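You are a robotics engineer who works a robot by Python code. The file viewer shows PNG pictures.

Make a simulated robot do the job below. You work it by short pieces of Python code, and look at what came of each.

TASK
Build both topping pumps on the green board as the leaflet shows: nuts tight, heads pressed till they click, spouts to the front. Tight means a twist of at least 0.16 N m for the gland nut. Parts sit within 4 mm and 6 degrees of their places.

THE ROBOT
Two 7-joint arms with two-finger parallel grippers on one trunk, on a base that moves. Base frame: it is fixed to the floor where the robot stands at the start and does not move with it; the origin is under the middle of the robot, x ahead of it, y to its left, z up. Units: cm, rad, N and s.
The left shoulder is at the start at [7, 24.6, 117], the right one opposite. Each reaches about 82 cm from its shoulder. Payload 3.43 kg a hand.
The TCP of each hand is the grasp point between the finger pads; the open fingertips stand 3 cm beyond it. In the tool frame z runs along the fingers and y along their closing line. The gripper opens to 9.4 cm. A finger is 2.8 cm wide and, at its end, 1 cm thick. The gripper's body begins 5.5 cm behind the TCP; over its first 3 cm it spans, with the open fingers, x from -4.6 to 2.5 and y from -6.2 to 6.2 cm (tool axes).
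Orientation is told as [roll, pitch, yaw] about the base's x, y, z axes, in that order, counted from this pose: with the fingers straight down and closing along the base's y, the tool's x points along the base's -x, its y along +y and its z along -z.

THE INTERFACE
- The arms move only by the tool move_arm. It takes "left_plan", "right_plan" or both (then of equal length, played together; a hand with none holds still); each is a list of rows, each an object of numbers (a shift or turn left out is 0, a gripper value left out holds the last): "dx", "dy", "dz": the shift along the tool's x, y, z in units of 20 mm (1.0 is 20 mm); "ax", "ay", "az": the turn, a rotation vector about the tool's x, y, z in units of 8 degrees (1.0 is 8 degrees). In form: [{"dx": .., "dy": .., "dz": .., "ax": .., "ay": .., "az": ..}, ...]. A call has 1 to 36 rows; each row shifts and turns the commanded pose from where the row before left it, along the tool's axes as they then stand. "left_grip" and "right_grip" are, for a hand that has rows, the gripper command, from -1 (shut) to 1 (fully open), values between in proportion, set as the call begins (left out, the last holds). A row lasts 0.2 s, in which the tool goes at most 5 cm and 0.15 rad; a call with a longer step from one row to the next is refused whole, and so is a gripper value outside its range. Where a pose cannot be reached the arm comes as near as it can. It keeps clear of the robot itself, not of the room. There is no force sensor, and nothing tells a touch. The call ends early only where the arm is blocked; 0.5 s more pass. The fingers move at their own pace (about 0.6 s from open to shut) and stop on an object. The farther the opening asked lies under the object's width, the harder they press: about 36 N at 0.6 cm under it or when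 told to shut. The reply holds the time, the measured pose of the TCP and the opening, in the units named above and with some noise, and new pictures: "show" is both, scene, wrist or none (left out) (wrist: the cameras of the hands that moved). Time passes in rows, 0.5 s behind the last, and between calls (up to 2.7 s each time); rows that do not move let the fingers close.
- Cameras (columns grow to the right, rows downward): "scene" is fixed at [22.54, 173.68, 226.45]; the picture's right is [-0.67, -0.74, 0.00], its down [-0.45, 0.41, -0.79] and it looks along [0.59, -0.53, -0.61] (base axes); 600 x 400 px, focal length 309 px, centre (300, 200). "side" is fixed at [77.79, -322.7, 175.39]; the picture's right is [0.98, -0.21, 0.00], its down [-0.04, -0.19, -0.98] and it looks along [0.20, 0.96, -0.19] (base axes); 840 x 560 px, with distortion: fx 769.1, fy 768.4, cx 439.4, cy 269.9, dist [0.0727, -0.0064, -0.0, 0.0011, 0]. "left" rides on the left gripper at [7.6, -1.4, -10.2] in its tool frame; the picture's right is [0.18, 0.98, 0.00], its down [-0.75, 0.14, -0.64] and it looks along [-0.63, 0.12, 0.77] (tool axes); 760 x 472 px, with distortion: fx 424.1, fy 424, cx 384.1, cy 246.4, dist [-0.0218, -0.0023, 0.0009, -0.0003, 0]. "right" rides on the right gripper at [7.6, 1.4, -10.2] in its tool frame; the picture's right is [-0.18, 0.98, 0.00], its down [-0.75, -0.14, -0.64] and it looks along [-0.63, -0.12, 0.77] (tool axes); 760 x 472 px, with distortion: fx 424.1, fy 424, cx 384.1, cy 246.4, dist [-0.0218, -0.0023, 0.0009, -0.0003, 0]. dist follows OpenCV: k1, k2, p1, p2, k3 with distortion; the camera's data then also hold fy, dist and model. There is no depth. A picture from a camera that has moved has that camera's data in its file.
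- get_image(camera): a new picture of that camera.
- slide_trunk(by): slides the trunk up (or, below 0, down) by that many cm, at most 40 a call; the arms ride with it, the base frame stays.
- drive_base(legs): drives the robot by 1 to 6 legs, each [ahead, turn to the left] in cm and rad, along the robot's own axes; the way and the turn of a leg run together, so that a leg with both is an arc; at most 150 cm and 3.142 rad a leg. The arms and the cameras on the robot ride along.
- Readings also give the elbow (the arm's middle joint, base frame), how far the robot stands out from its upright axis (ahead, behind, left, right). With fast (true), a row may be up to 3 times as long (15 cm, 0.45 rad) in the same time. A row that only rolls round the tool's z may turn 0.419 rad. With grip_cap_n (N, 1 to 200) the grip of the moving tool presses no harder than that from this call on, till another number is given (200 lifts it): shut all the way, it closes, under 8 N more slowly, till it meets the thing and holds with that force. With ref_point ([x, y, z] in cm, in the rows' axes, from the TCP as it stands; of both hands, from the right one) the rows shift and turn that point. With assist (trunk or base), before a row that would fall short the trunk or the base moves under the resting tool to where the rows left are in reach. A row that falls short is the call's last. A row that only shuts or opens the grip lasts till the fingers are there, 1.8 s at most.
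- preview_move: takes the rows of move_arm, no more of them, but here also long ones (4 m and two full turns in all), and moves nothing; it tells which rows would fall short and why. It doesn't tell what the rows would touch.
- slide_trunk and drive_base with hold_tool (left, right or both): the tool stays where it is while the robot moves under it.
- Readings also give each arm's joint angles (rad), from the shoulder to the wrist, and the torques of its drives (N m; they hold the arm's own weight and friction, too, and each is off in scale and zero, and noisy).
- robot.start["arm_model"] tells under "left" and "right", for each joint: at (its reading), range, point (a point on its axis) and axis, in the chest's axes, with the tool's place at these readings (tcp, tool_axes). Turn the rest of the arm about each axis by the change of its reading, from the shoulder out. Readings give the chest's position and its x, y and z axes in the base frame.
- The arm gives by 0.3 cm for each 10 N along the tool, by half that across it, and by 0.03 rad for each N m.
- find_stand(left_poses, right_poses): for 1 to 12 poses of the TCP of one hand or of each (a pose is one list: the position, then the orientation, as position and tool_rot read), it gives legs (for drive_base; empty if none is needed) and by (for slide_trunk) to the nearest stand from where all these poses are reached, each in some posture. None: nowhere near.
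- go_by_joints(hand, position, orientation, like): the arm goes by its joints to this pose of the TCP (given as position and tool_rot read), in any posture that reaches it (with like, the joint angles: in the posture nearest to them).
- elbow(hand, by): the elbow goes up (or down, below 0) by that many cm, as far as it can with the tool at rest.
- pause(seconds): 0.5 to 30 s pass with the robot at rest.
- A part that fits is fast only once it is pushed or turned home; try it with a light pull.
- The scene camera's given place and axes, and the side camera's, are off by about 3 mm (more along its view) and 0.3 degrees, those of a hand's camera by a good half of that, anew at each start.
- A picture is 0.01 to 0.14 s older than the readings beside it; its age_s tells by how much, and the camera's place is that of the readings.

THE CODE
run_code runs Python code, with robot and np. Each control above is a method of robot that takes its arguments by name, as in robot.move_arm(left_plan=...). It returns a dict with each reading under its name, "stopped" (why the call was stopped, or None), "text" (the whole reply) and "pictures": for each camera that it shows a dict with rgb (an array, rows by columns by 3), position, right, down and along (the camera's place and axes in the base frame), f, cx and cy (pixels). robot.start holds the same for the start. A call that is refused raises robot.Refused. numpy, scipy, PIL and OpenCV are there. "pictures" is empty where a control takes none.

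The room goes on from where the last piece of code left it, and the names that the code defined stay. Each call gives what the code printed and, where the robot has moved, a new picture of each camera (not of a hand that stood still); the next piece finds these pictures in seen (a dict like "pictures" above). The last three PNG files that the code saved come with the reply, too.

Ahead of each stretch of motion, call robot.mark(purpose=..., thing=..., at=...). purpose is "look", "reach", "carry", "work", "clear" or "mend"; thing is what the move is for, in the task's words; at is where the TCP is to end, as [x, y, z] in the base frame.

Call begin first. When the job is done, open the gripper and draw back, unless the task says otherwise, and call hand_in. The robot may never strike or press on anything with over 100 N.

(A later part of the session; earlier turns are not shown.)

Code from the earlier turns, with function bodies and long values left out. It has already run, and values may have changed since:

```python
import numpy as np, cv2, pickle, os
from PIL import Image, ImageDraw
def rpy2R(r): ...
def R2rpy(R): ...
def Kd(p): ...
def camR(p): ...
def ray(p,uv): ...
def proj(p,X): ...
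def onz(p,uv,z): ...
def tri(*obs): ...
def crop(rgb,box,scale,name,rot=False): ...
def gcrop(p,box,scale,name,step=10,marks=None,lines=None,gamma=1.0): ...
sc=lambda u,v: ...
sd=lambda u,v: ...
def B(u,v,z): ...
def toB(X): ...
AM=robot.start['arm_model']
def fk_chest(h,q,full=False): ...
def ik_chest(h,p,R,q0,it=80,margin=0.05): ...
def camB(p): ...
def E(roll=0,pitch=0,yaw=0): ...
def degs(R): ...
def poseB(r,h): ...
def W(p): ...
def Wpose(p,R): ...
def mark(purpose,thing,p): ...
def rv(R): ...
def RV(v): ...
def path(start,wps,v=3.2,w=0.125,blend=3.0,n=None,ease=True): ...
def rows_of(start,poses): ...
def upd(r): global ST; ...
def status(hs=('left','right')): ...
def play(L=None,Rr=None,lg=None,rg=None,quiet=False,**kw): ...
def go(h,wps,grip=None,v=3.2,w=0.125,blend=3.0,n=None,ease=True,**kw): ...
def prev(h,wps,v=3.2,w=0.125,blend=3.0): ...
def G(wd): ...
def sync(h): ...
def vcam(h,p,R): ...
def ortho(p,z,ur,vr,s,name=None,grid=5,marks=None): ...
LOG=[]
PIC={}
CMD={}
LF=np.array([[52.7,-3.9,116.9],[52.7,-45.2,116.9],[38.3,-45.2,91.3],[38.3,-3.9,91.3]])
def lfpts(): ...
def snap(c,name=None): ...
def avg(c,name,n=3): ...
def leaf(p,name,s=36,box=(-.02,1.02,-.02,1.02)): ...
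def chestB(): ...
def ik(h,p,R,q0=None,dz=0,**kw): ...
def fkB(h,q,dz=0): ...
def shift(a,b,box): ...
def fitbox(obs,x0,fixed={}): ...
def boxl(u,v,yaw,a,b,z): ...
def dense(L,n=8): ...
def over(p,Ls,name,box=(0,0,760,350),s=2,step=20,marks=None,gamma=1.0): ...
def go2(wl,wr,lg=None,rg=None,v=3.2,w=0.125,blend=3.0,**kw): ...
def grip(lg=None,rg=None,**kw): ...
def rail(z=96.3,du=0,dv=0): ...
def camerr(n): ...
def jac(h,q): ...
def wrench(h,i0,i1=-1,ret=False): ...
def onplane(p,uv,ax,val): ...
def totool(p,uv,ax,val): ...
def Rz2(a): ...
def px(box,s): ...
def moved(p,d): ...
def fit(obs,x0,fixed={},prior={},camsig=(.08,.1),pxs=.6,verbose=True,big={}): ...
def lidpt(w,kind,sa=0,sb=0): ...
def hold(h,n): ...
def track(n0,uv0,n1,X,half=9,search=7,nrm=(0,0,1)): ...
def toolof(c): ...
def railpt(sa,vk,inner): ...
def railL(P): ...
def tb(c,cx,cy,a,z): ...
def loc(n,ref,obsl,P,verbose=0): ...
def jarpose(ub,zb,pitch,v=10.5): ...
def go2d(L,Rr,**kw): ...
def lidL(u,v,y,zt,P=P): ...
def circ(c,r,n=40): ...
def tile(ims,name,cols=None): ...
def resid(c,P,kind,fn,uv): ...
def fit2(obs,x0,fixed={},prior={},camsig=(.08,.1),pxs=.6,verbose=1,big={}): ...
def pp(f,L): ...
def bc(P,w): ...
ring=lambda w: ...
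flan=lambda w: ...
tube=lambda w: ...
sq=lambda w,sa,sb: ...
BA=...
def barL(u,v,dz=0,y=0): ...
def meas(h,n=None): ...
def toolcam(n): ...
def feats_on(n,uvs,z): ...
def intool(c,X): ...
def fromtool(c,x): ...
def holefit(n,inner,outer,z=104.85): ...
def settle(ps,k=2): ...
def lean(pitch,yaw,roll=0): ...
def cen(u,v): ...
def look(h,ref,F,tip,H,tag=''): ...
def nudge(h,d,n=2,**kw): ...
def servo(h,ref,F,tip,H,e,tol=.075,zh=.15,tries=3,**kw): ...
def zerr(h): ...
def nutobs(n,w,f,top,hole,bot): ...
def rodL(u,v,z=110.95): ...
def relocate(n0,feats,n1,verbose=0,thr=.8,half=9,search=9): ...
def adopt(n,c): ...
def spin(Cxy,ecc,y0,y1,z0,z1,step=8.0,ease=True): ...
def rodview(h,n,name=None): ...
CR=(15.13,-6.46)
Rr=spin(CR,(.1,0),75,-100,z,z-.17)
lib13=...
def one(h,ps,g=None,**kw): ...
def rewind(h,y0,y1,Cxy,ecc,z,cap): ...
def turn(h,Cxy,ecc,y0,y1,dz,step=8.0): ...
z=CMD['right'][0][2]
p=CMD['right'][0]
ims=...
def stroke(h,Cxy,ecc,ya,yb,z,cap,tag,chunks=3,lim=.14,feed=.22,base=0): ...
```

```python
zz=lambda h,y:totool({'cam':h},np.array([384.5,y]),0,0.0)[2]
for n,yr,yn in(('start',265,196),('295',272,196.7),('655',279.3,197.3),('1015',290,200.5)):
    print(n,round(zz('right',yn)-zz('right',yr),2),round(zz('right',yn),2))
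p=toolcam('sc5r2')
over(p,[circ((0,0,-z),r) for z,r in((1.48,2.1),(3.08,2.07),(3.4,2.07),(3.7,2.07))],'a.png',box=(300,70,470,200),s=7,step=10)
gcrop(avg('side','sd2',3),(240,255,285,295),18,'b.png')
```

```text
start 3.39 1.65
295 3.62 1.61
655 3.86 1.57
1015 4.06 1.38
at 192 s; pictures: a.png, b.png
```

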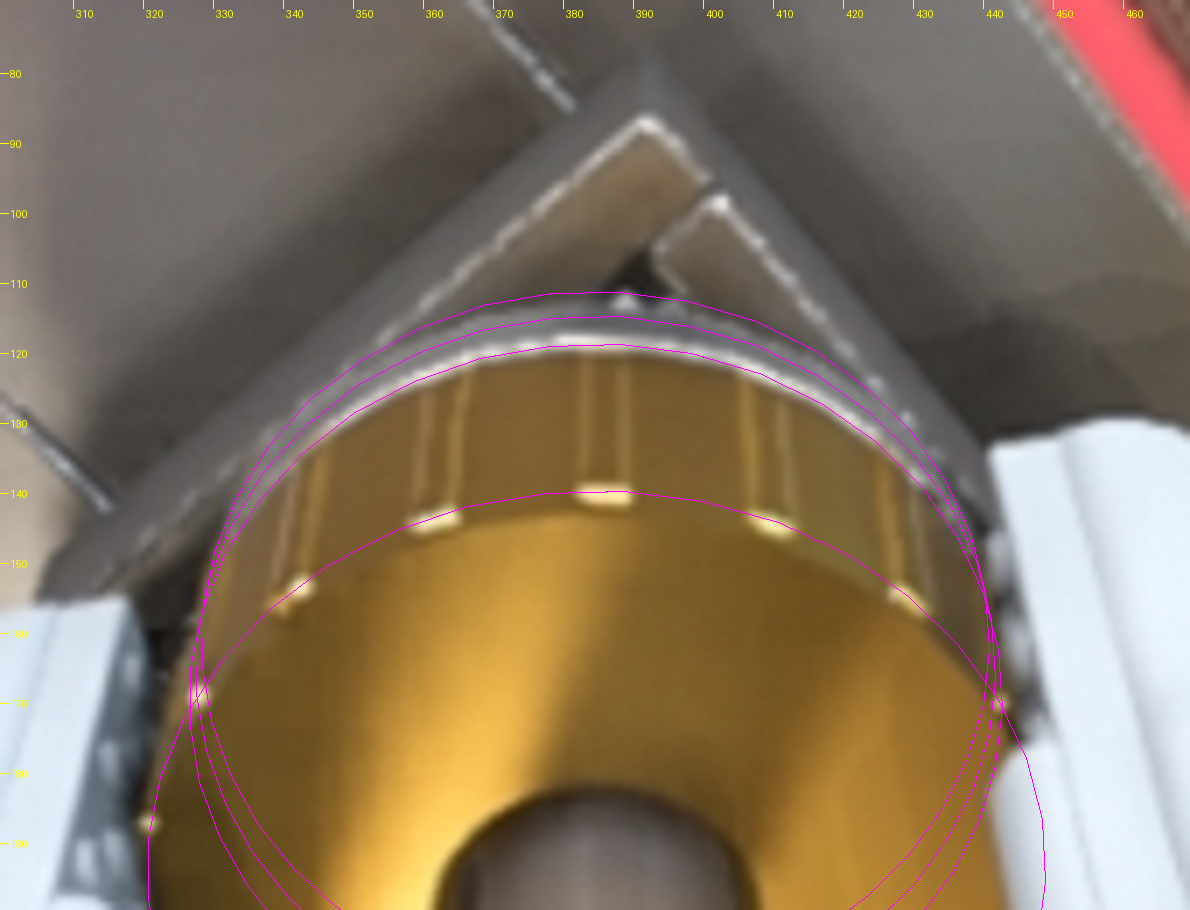

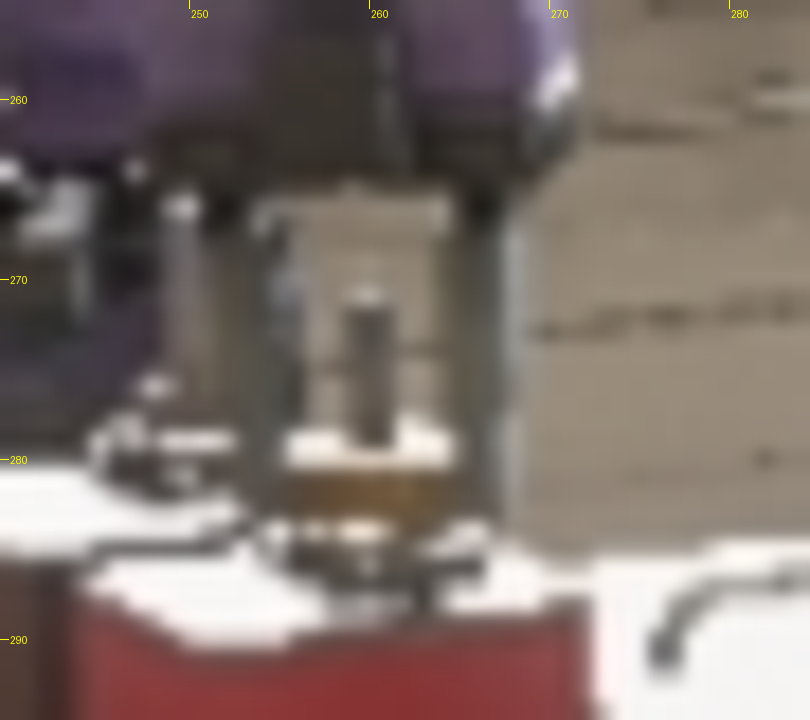

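```python
y=stroke('right',CR,(.1,0),180,-120,108.85,11,'sc6r',chunks=5,feed=.25)
```

```text
rewound None [ 0.05 -0.04 -0.32] [  0.2  -0.2 179.9] [2.009, 0.504, 1.335, 1.646, -0.602, -1.861, -1.449] tq7 -0.02
grip 4.08 tq7 -0.01
yaw 120.0 z 108.54 err [-0.08 -0.17 -0.34] lag [-0.1 -0.   0.5] w 4.08 q7 -0.574 tq [11.89, 0.73, 6.85, -5.27, 0.21, 0.59, 0.21] None
at 201 s; pictures: scene, right, side, a.png
```

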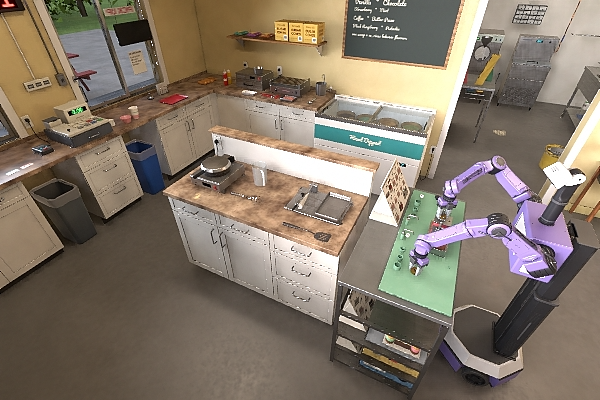

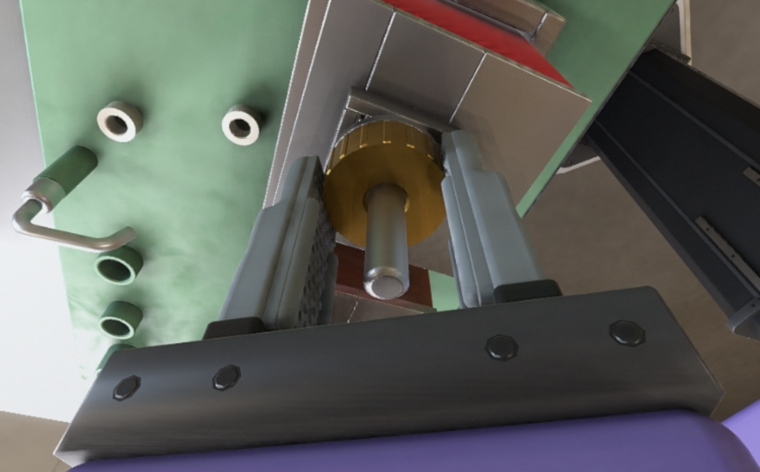

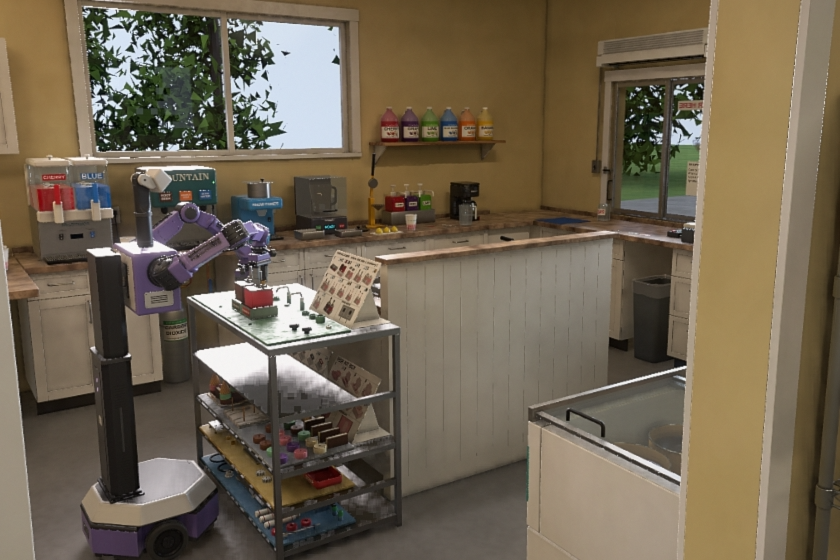

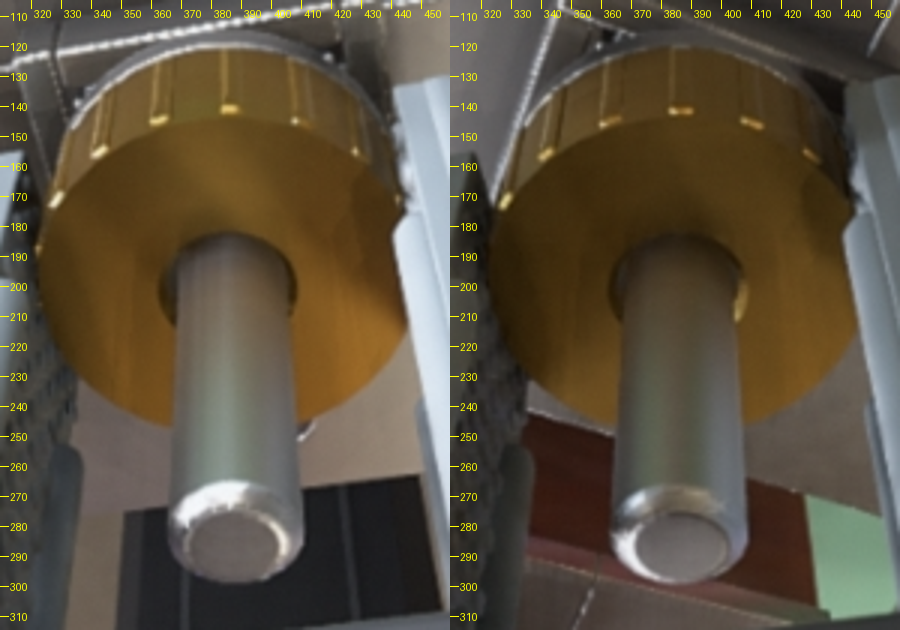

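```python
status()
print(CMD['right'][0], degs(CMD['right'][1]), CR)
for l in LOG[-10:]: print(l['right_joint torques'], l['right_gripper_width'], l['right_joint angles'][6])
p=snap('right','s0'); Image.fromarray(p['rgb']).save('a.png')
p=snap('side','sd0'); c=proj(p,np.array([15,0,105.])); print(c)
gcrop(p,(int(c[0])-60,int(c[1])-60,int(c[0])+60,int(c[1])+50),7,'b.png',0)
p=snap('scene','sc0'); c=proj(p,np.array([15,0,105.])); print(c)
gcrop(p,(int(c[0])-70,int(c[1])-60,int(c[0])+70,int(c[1])+50),6,'c.png',0)
```

```text
left p [21.59 30.38 94.68] rpy [-0.1  0.  49.7] w 4.08 err [0.03 0.04 0.03] [-0.  -0.  -0.3] 
   q [2.316, 0.084, -0.04, 1.501, 0.213, -0.948, 1.045] tq [18.57, -1.53, 0.41, -6.72, -0.07, 0.08, -0.07]
right p [ 15.02  -6.51 108.54] rpy [  0.1   0.1 120.5] w 4.08 err [-0.06 -0.14 -0.27] [-0.1 -0.   0.5] 
   q [2.204, 0.442, 1.096, 1.648, -0.508, -1.663, -0.574] tq [11.89, 0.73, 6.85, -5.27, 0.21, 0.59, 0.21]
[ 15.08   -6.373 108.808] [  0.   0. 120.] (15.13, -6.46)
[8.62, 1.63, 2.08, -4.16, 0.16, -0.15, 0.05] 4.1 1.107
[7.82, 3.53, -0.71, -6.34, 0.22, 0.47, 0.05] 4.12 2.71
[12.66, 0.57, 7.41, -1.9, 0.09, 0.0, 0.02] 6.6 -2.351
[12.43, 1.26, 7.39, -1.52, 0.0, 0.05, 0.03] 4.1 -2.349
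[11.03, 1.22, 4.83, -4.22, -0.12, -0.29, 0.06] 4.1 -0.555
[8.91, 1.47, 3.13, -4.16, 0.57, 0.05, 0.05] 4.1 1.114
[8.74, 3.87, -1.39, -7.03, 0.01, 0.37, 0.05] 4.1 2.716
[11.72, 0.73, 7.33, -3.34, -0.04, 0.04, -0.02] 6.62 -1.449
[11.53, 0.68, 6.97, -3.36, 0.04, -0.03, -0.01] 4.08 -1.45
[11.89, 0.73, 6.85, -5.27, 0.21, 0.59, 0.21] 4.08 -0.574
[256.472 282.38 ]
[439.354 223.778]
at 201 s; pictures: a.png, b.png, c.png
```

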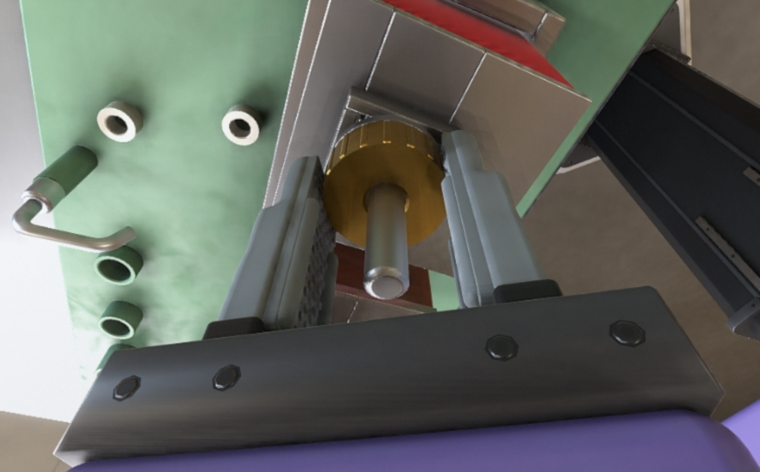

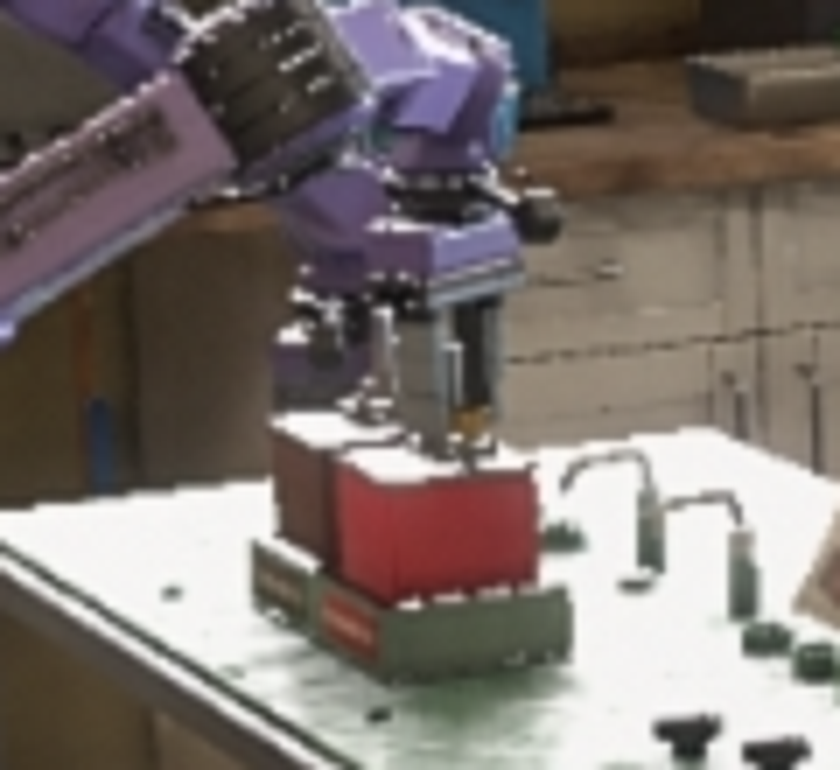

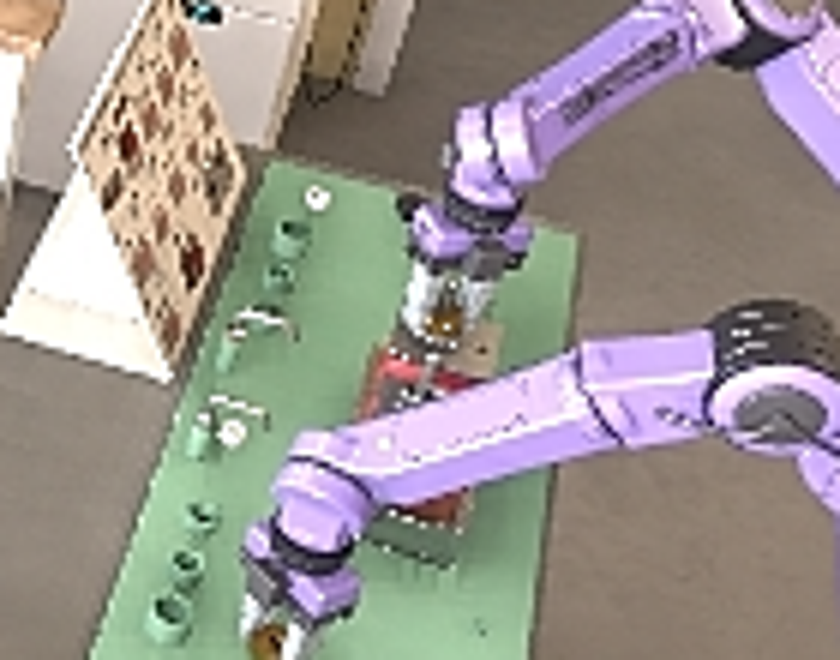

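```python
mark('work','gland nut (strawberry): tighten',[15.1,-6.4,108.6])
a=rodview('right','n0')
tq=turn('right',CR,(.1,0),120,108,0,step=4)
b=rodview('right','n1')
tile([a,b],'a.png')
p0,p1=PIC['n0'],PIC['n1']
tile([gcrop(p0,(320,105,450,200),5,None,10),gcrop(p1,(320,105,450,200),5,None,10)],'b.png')
```

```text
yaw 108 z 108.44 err [-0.08 -0.09 -0.37] lag [-0.2  0.3  0.5] w 4.11 q7 -0.394 tq [12.14, 1.21, 6.2, -6.11, -0.05, 0.37, 0.23] None
at 203 s; pictures: scene, right, side, a.png, b.png
```

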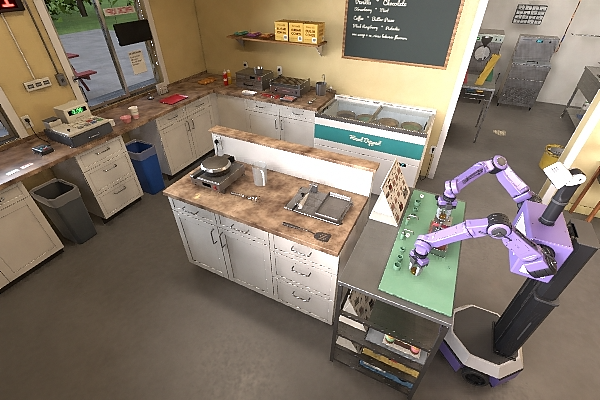

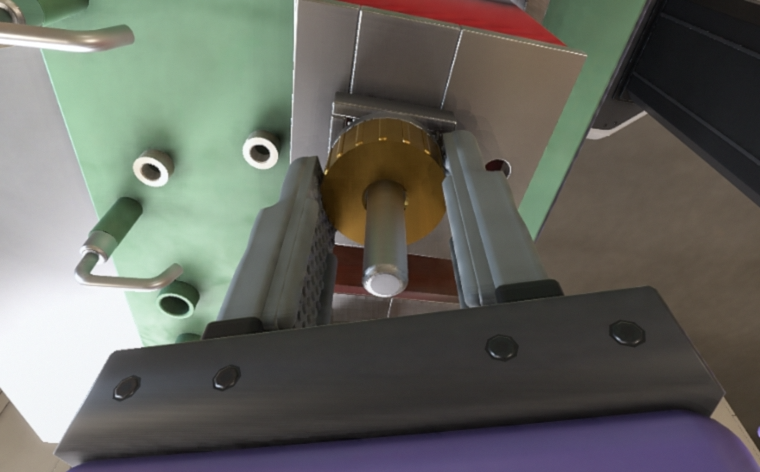

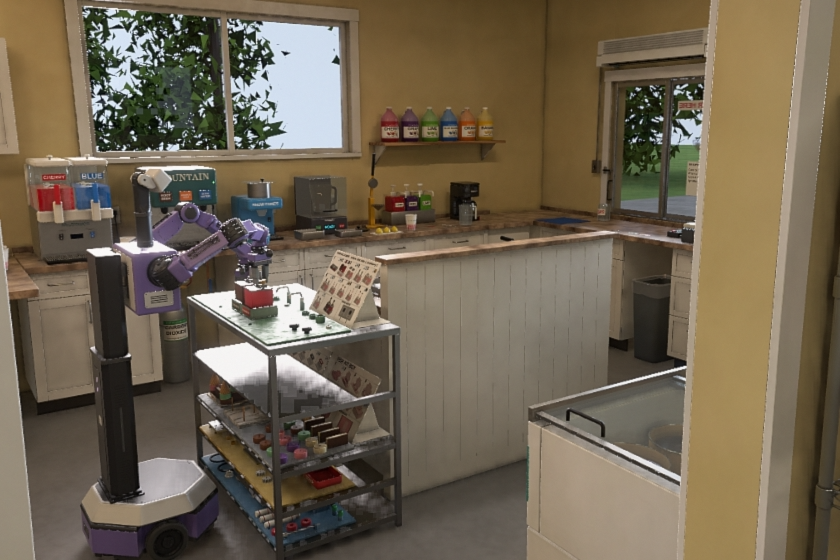

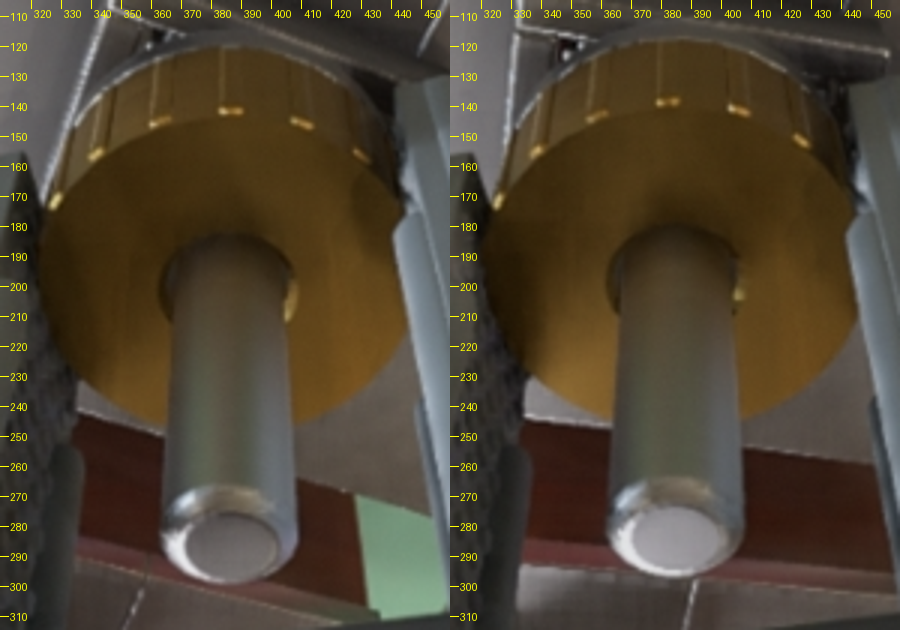

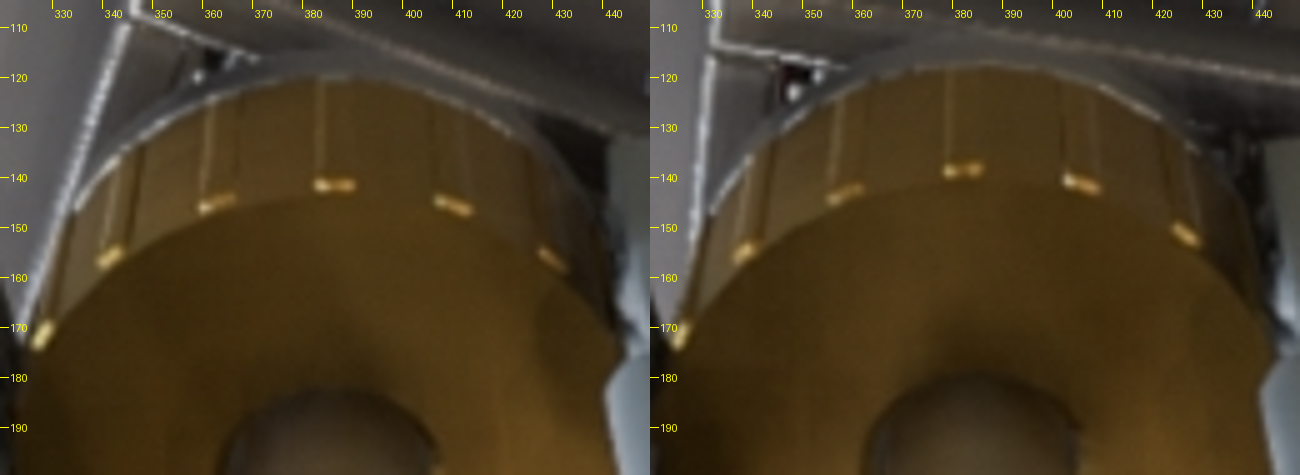

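```python
ims=[]
for n in ['n0','n1']:
    ims.append(ortho(PIC[n],103.85,(7,24),(-14,2),40,None,1))
tile(ims,'a.png')
ims=[]
for n in ['n0','n1']:
    ims.append(ortho(PIC[n],92.5,(18,36),(-6,10),36,None,1))
tile(ims,'b.png')
wrench('right',-3,-1)
print(BA.__dict__ if hasattr(BA,'__dict__') else BA)
```

```text
right dtq [ 0.61  0.53 -0.77 -2.75 -0.09  0.4   0.24] F [-7.1 -0.6 -0.7] M [-0.17 -0.96  0.25]
{'uR': np.float64(30.930523040715187), 'vR': np.float64(-32.04486135203798), 'yR': np.float64(0.5578064944078522), 'uL': np.float64(30.88204981398708), 'vL': np.float64(31.850871248309726), 'yL': np.float64(-0.8415468998525646), 'ztop': np.float64(104.52399519048384), 'rn': np.float64(1.496459315705552), 'zf': np.float64(103.39019501991159), 'rf': np.float64(2.089371239263021), 'rt': np.float64(1.507022567732794), 'zs': np.float64(102.17318662827178), 'sq': np.float64(3.05435009228829), 'zc': np.float64(94.18561541616945), 'rc': np.float64(2.0272332072918977), 'z0': np.float64(91.31312569639616), '__dict__': <attribute '__dict__' of 'P' objects>, '__weakref__': <attribute '__weakref__' of 'P' objects>, '__doc__': None}
at 203 s; pictures: a.png, b.png
```

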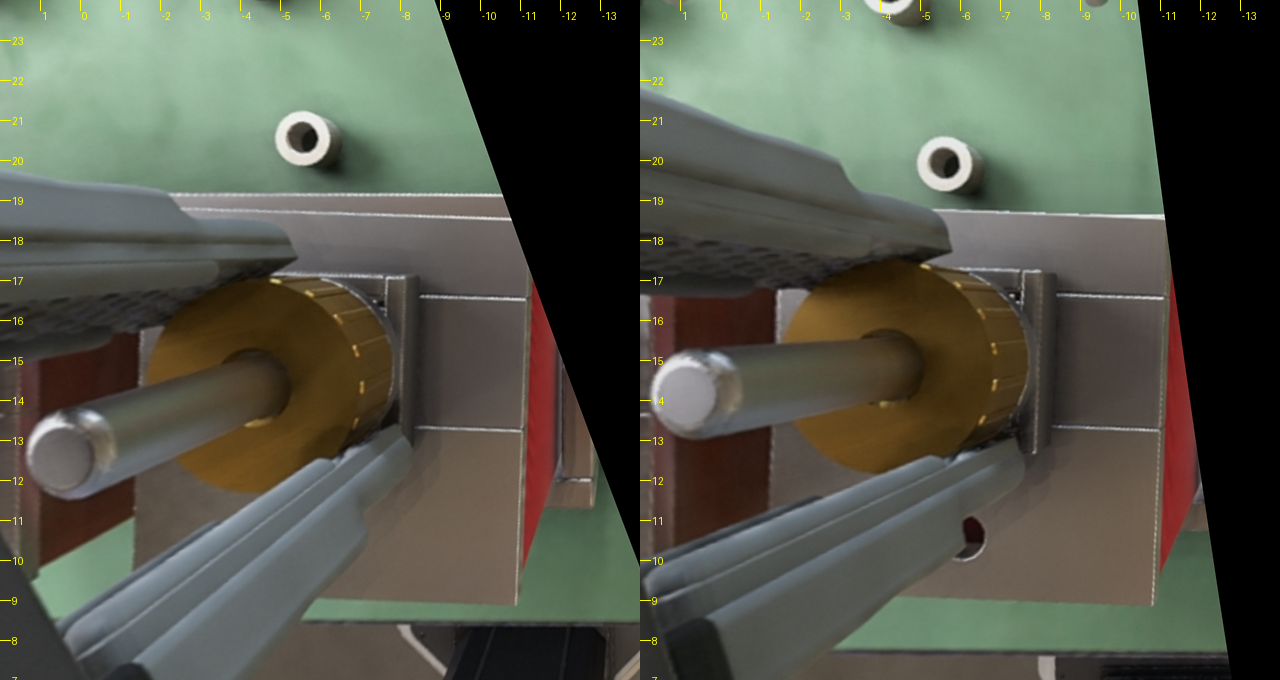

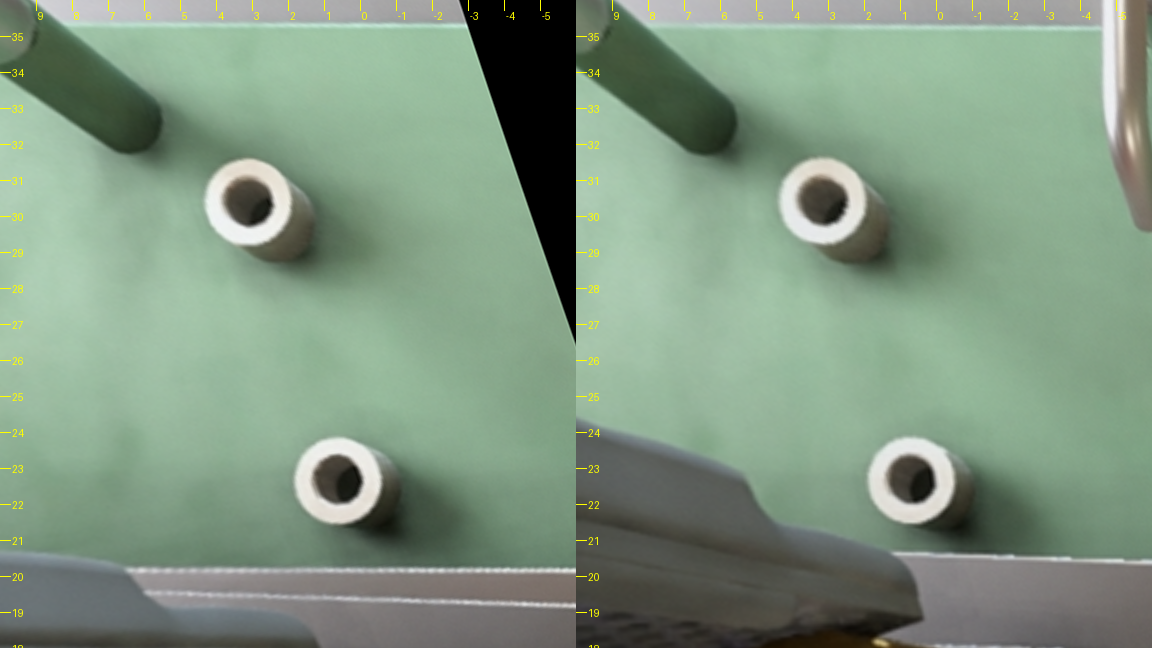

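```python
z=CMD['right'][0][2]
ps=[CMD['right']]*2+spin(CR,(.1,0),108,94,z,z+.1,step=4)
r=one('right',ps,-1,grip_cap_n=19)
status(['right'])
b=rodview('right','n2')
p0,p1=PIC['n1'],PIC['n2']
tile([gcrop(p0,(320,105,450,200),5,None,10),gcrop(p1,(320,105,450,200),5,None,10)],'b.png')
tile([ortho(PIC[n],103.85,(7,24),(-14,2),40,None,1) for n in ['n1','n2']],'a.png')
```

```text
right p [ 14.99  -6.42 108.47] rpy [ 0.1  0.1 94.5] w 4.11 err [-0.14 -0.06 -0.44] [-0.1  0.1  0.5] 
   q [2.286, 0.398, 0.995, 1.646, -0.45, -1.583, -0.197] tq [13.03, 1.93, 6.79, -6.55, 0.12, 0.09, 0.13]
at 205 s; pictures: scene, right, side, b.png, a.png
```

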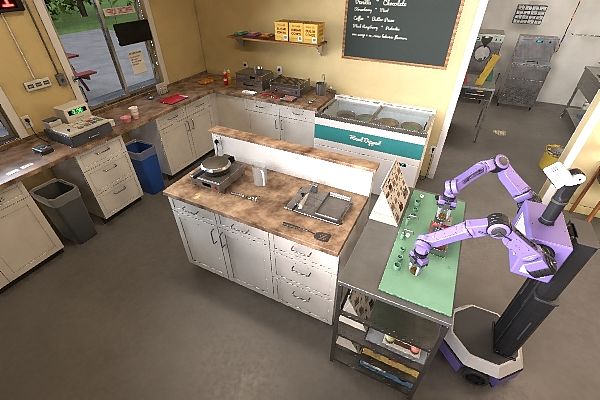

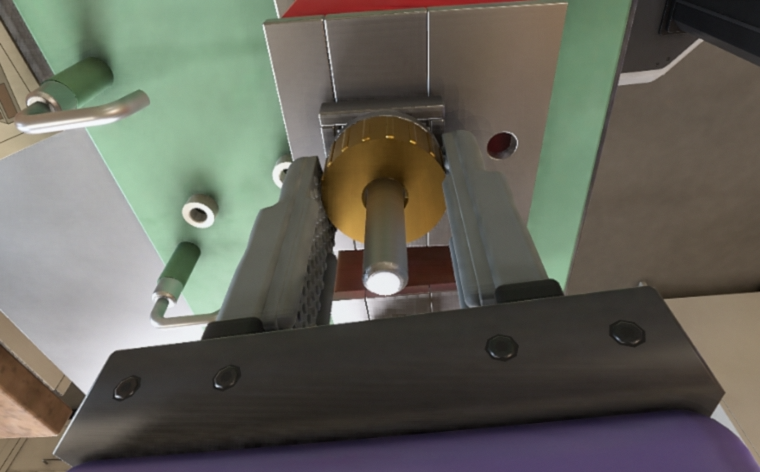

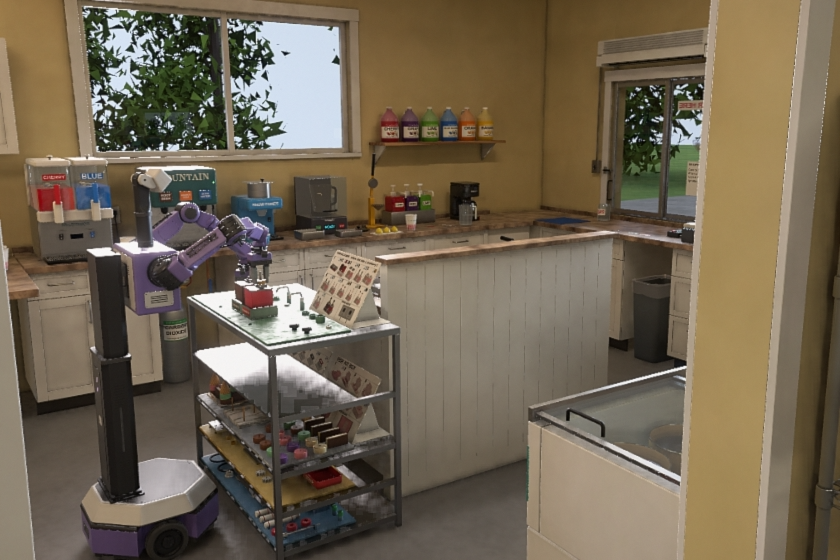

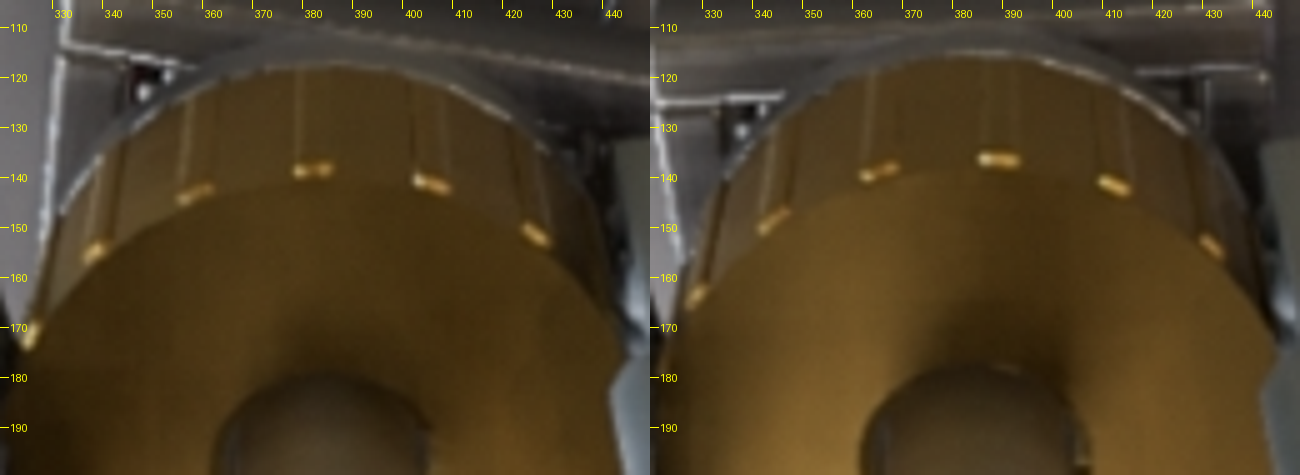

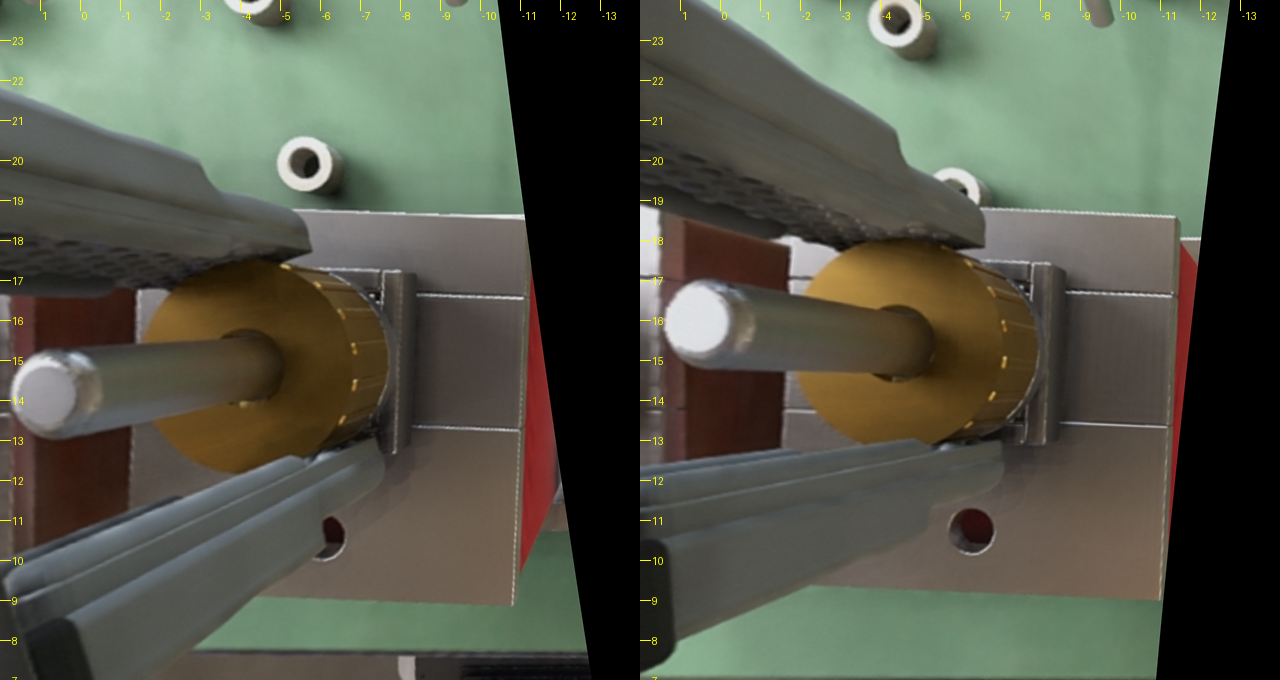

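```python
tq=turn('right',CR,(.1,0),94,82,.05,step=3)
b=rodview('right','n3')
p0,p1=PIC['n2'],PIC['n3']
tile([gcrop(p0,(320,105,450,200),5,None,10),gcrop(p1,(320,105,450,200),5,None,10)],'b.png')
tile([ortho(PIC[n],103.85,(7,24),(-14,2),40,None,1) for n in ['n2','n3']],'a.png')
meas('right','n3')
```

```text
yaw 82 z 108.57 err [ 0.08 -0.04 -0.34] lag [0.1 0.3 1. ] w 4.04 q7 -0.031 tq [12.73, 1.69, 5.96, -6.97, 0.03, 0.24, 0.35] None
right read [ 0.121 -0.034 -0.388] fk [ 0.038 -0.04  -0.297] cam [-0.003  0.048 -0.246]
at 206 s; pictures: scene, right, side, b.png, a.png
```

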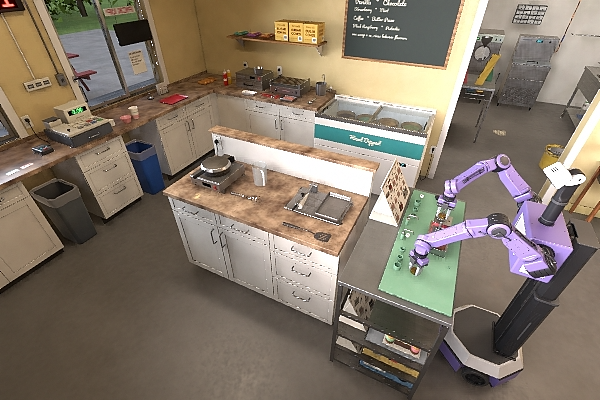

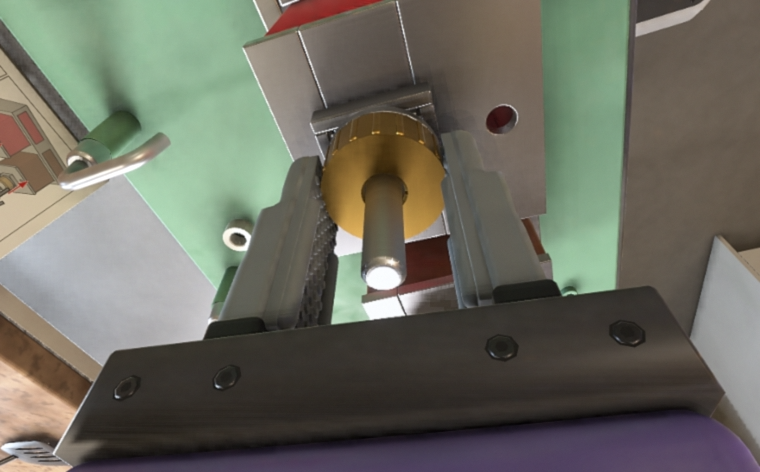

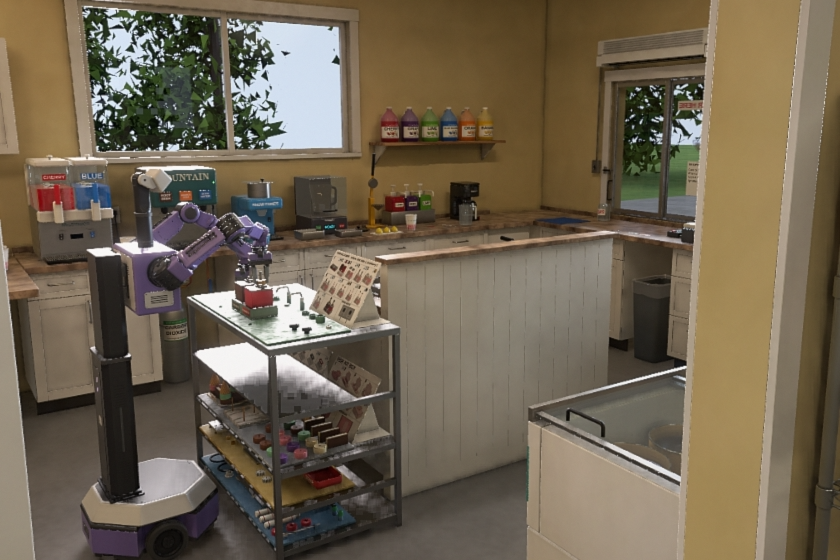

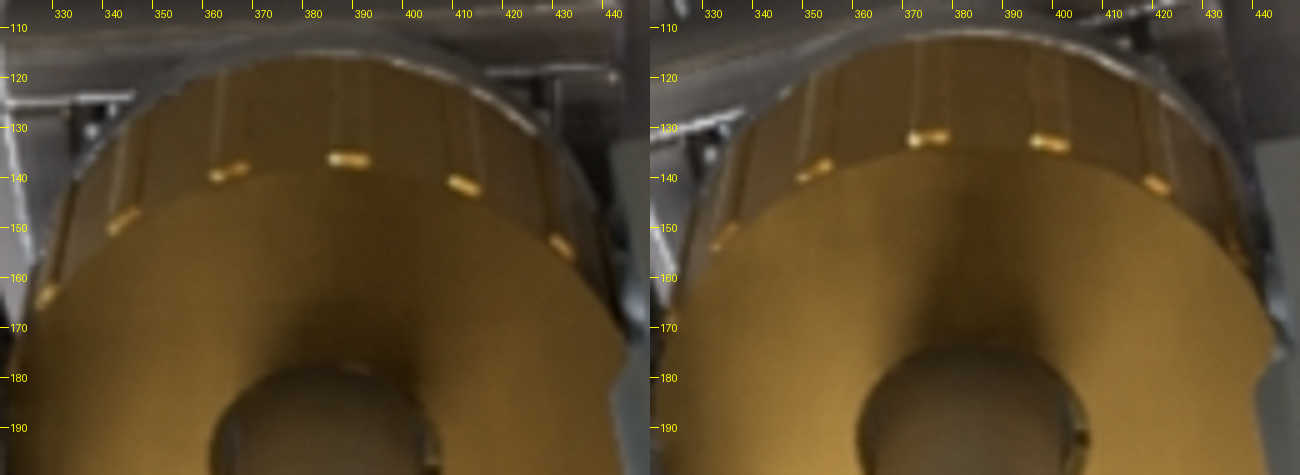

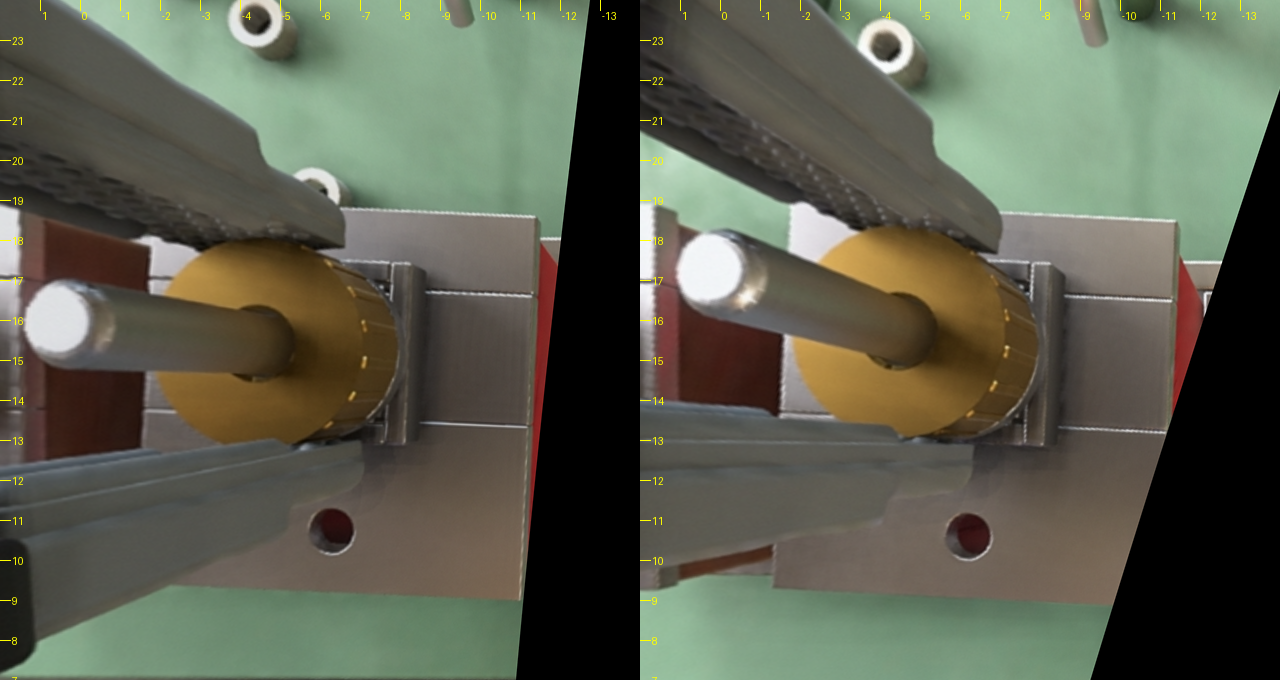

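```python
pR=CMD['right'][0].copy(); RR=CMD['right'][1]
CL=np.array([15.17,6.25])
yl=112
RL=E(0,0,yl)
lookL=np.r_[CL,115.5]-RL@np.array([2.3,0,0])
print(lookL)
C3=np.array([29.5,-43.1])
R3=E(0,0,60)
wR=[(np.r_[pR[:2],116.0],RR),((24,-28,115),E(0,0,68)),(np.r_[C3,100.5],R3)]
psR=[CMD['right']]*2+path(CMD['right'],wR,v=3.4,blend=[2.0,8])
pL=CMD['left'][0]
wL=[(np.r_[pL[:2],101.0],E(0,0,55)),((17.5,19,116.5),E(0,0,95)),(lookL,RL)]
psL=[CMD['left']]*3+path(CMD['left'],wL,v=2.4,blend=[3,6])
print(len(psR),len(psL))
n=max(len(psR),len(psL))
psR+= [psR[-1]]*(n-len(psR)); psL+=[psL[-1]]*(n-len(psL))
for a,b in zip(psL,psR): print(np.round(a[0],1),np.round(b[0],1),round(np.linalg.norm(a[0]-b[0]),1))
r=robot.preview_move(left_plan=rows_of(CMD['left'],psL),right_plan=rows_of(CMD['right'],psR)); print(r['text'][:800])
q,e=ik('left',lookL,RL); print(q,e,AM['left']['range'])
```

```text
[ 14.308   8.383 115.5  ]
20 21
[21.6 30.3 94.6] [ 15.1  -6.4 109. ] 39.9
[21.6 30.3 94.6] [ 15.1  -6.4 109. ] 39.9
[21.6 30.3 94.6] [ 15.1  -6.4 110.1] 40.3
[21.6 30.3 95.5] [ 15.1  -6.4 112.5] 41.0
[21.6 30.3 97.2] [ 15.3  -6.7 115.3] 41.7
[21.5 30.2 99.4] [ 16.3  -9.1 115.9] 42.9
[ 21.3  29.7 101.5] [ 17.5 -12.  115.7] 44.2
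[ 20.9  28.6 103.4] [ 18.7 -15.  115.6] 45.3
[ 20.5  27.3 105.2] [ 19.9 -18.  115.5] 46.4
[ 20.   25.9 107. ] [ 21.1 -21.  115.3] 47.6
[ 19.5  24.6 108.8] [ 22.3 -23.8 114.9] 48.9
[ 19.   23.3 110.6] [ 23.4 -26.6 114.1] 50.2
[ 18.6  22.  112.4] [ 24.4 -29.2 112.9] 51.5
[ 18.1  20.5 114. ] [ 25.3 -31.6 111.3] 52.7
[ 17.5  18.9 115.1] [ 26.2 -33.9 109.3] 53.8
[ 16.9  17.1 115.8] [ 27.  -36.1 107.2] 54.9
[ 16.3  15.1 116. ] [ 27.8 -38.4 105. ] 55.8
[ 15.7  13.  115.9] [ 28.6 -40.6 102.9] 56.7
[ 15.   10.8 115.7] [ 29.2 -42.3 101.3] 56.8
[ 14.5   9.1 115.6] [ 29.5 -43.1 100.5] 56.4
[ 14.3   8.4 115.5] [ 29.5 -43.1 100.5] 55.7
every row is in reach
[ 2.875 -0.351  0.19   1.561  0.727 -1.488  2.565] 0.0001806791765833686 [[-1.15192, 2.96706], [-0.40143, 2.56563], [-2.56563, 2.56563], [0.03491, 2.51327], [-2.86234, 2.86234], [-2.86234, 2.86234], [-3.00197, 3.00197]]
at 206 s; pictures: scene, side
```

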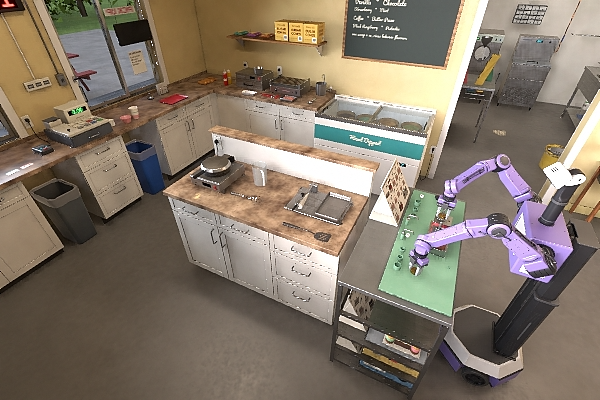

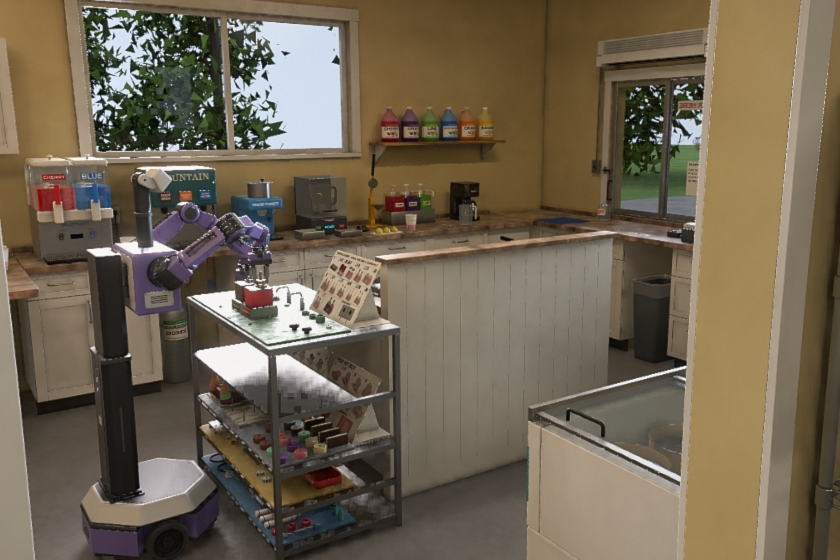

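```python
print(LF)
mark('carry','gland nut (chocolate) to its rod; right hand on to a collar',lookL)
r=play(L=psL,Rr=psR,rg=G(5.4))
avg('left','ln0'); avg('right','rc0')
meas('left','ln0'); meas('right','rc0')
over(PIC['ln0'],rodL(*CL)+barL(*CL,dz=1.85),'a.png',box=(250,0,520,220),s=5,step=10)
over(PIC['rc0'],[circ((*C3,92.5),1.15),circ((*C3,92.5),.62)],'b.png',box=(0,0,760,350),s=2)
```

```text
[[ 52.7  -3.9 116.9]
 [ 52.7 -45.2 116.9]
 [ 38.3 -45.2  91.3]
 [ 38.3  -3.9  91.3]]
left p [ 14.21   8.49 115.61] rpy [ -0.   -0.2 111.8] w 4.08 err [-0.1   0.11  0.11] [ 0.2  0.1 -0.2] 
   q [2.834, -0.201, 0.314, 1.562, 0.511, -1.454, 2.686] tq [13.12, 5.64, -0.7, -8.29, -0.04, 0.02, -0.05]
right p [ 29.39 -43.14 100.26] rpy [-0.1  0.1 59.9] w 5.44 err [-0.11 -0.04 -0.24] [-0.1 -0.  -0.1] 
   q [1.923, 0.667, 0.789, 0.792, -0.473, -1.676, -0.564] tq [14.01, -1.57, 4.38, -4.89, -0.01, 0.02, 0.01]
left read [-0.102  0.111  0.11 ] fk [ 0.039  0.103 -0.005] cam [-0.039 -0.004 -0.146]
right read [-0.105 -0.036 -0.24 ] fk [ 0.026 -0.095 -0.294] cam [ 0.042  0.068 -0.249]
at 212 s; pictures: scene, right, left, side, a.png, b.png
```

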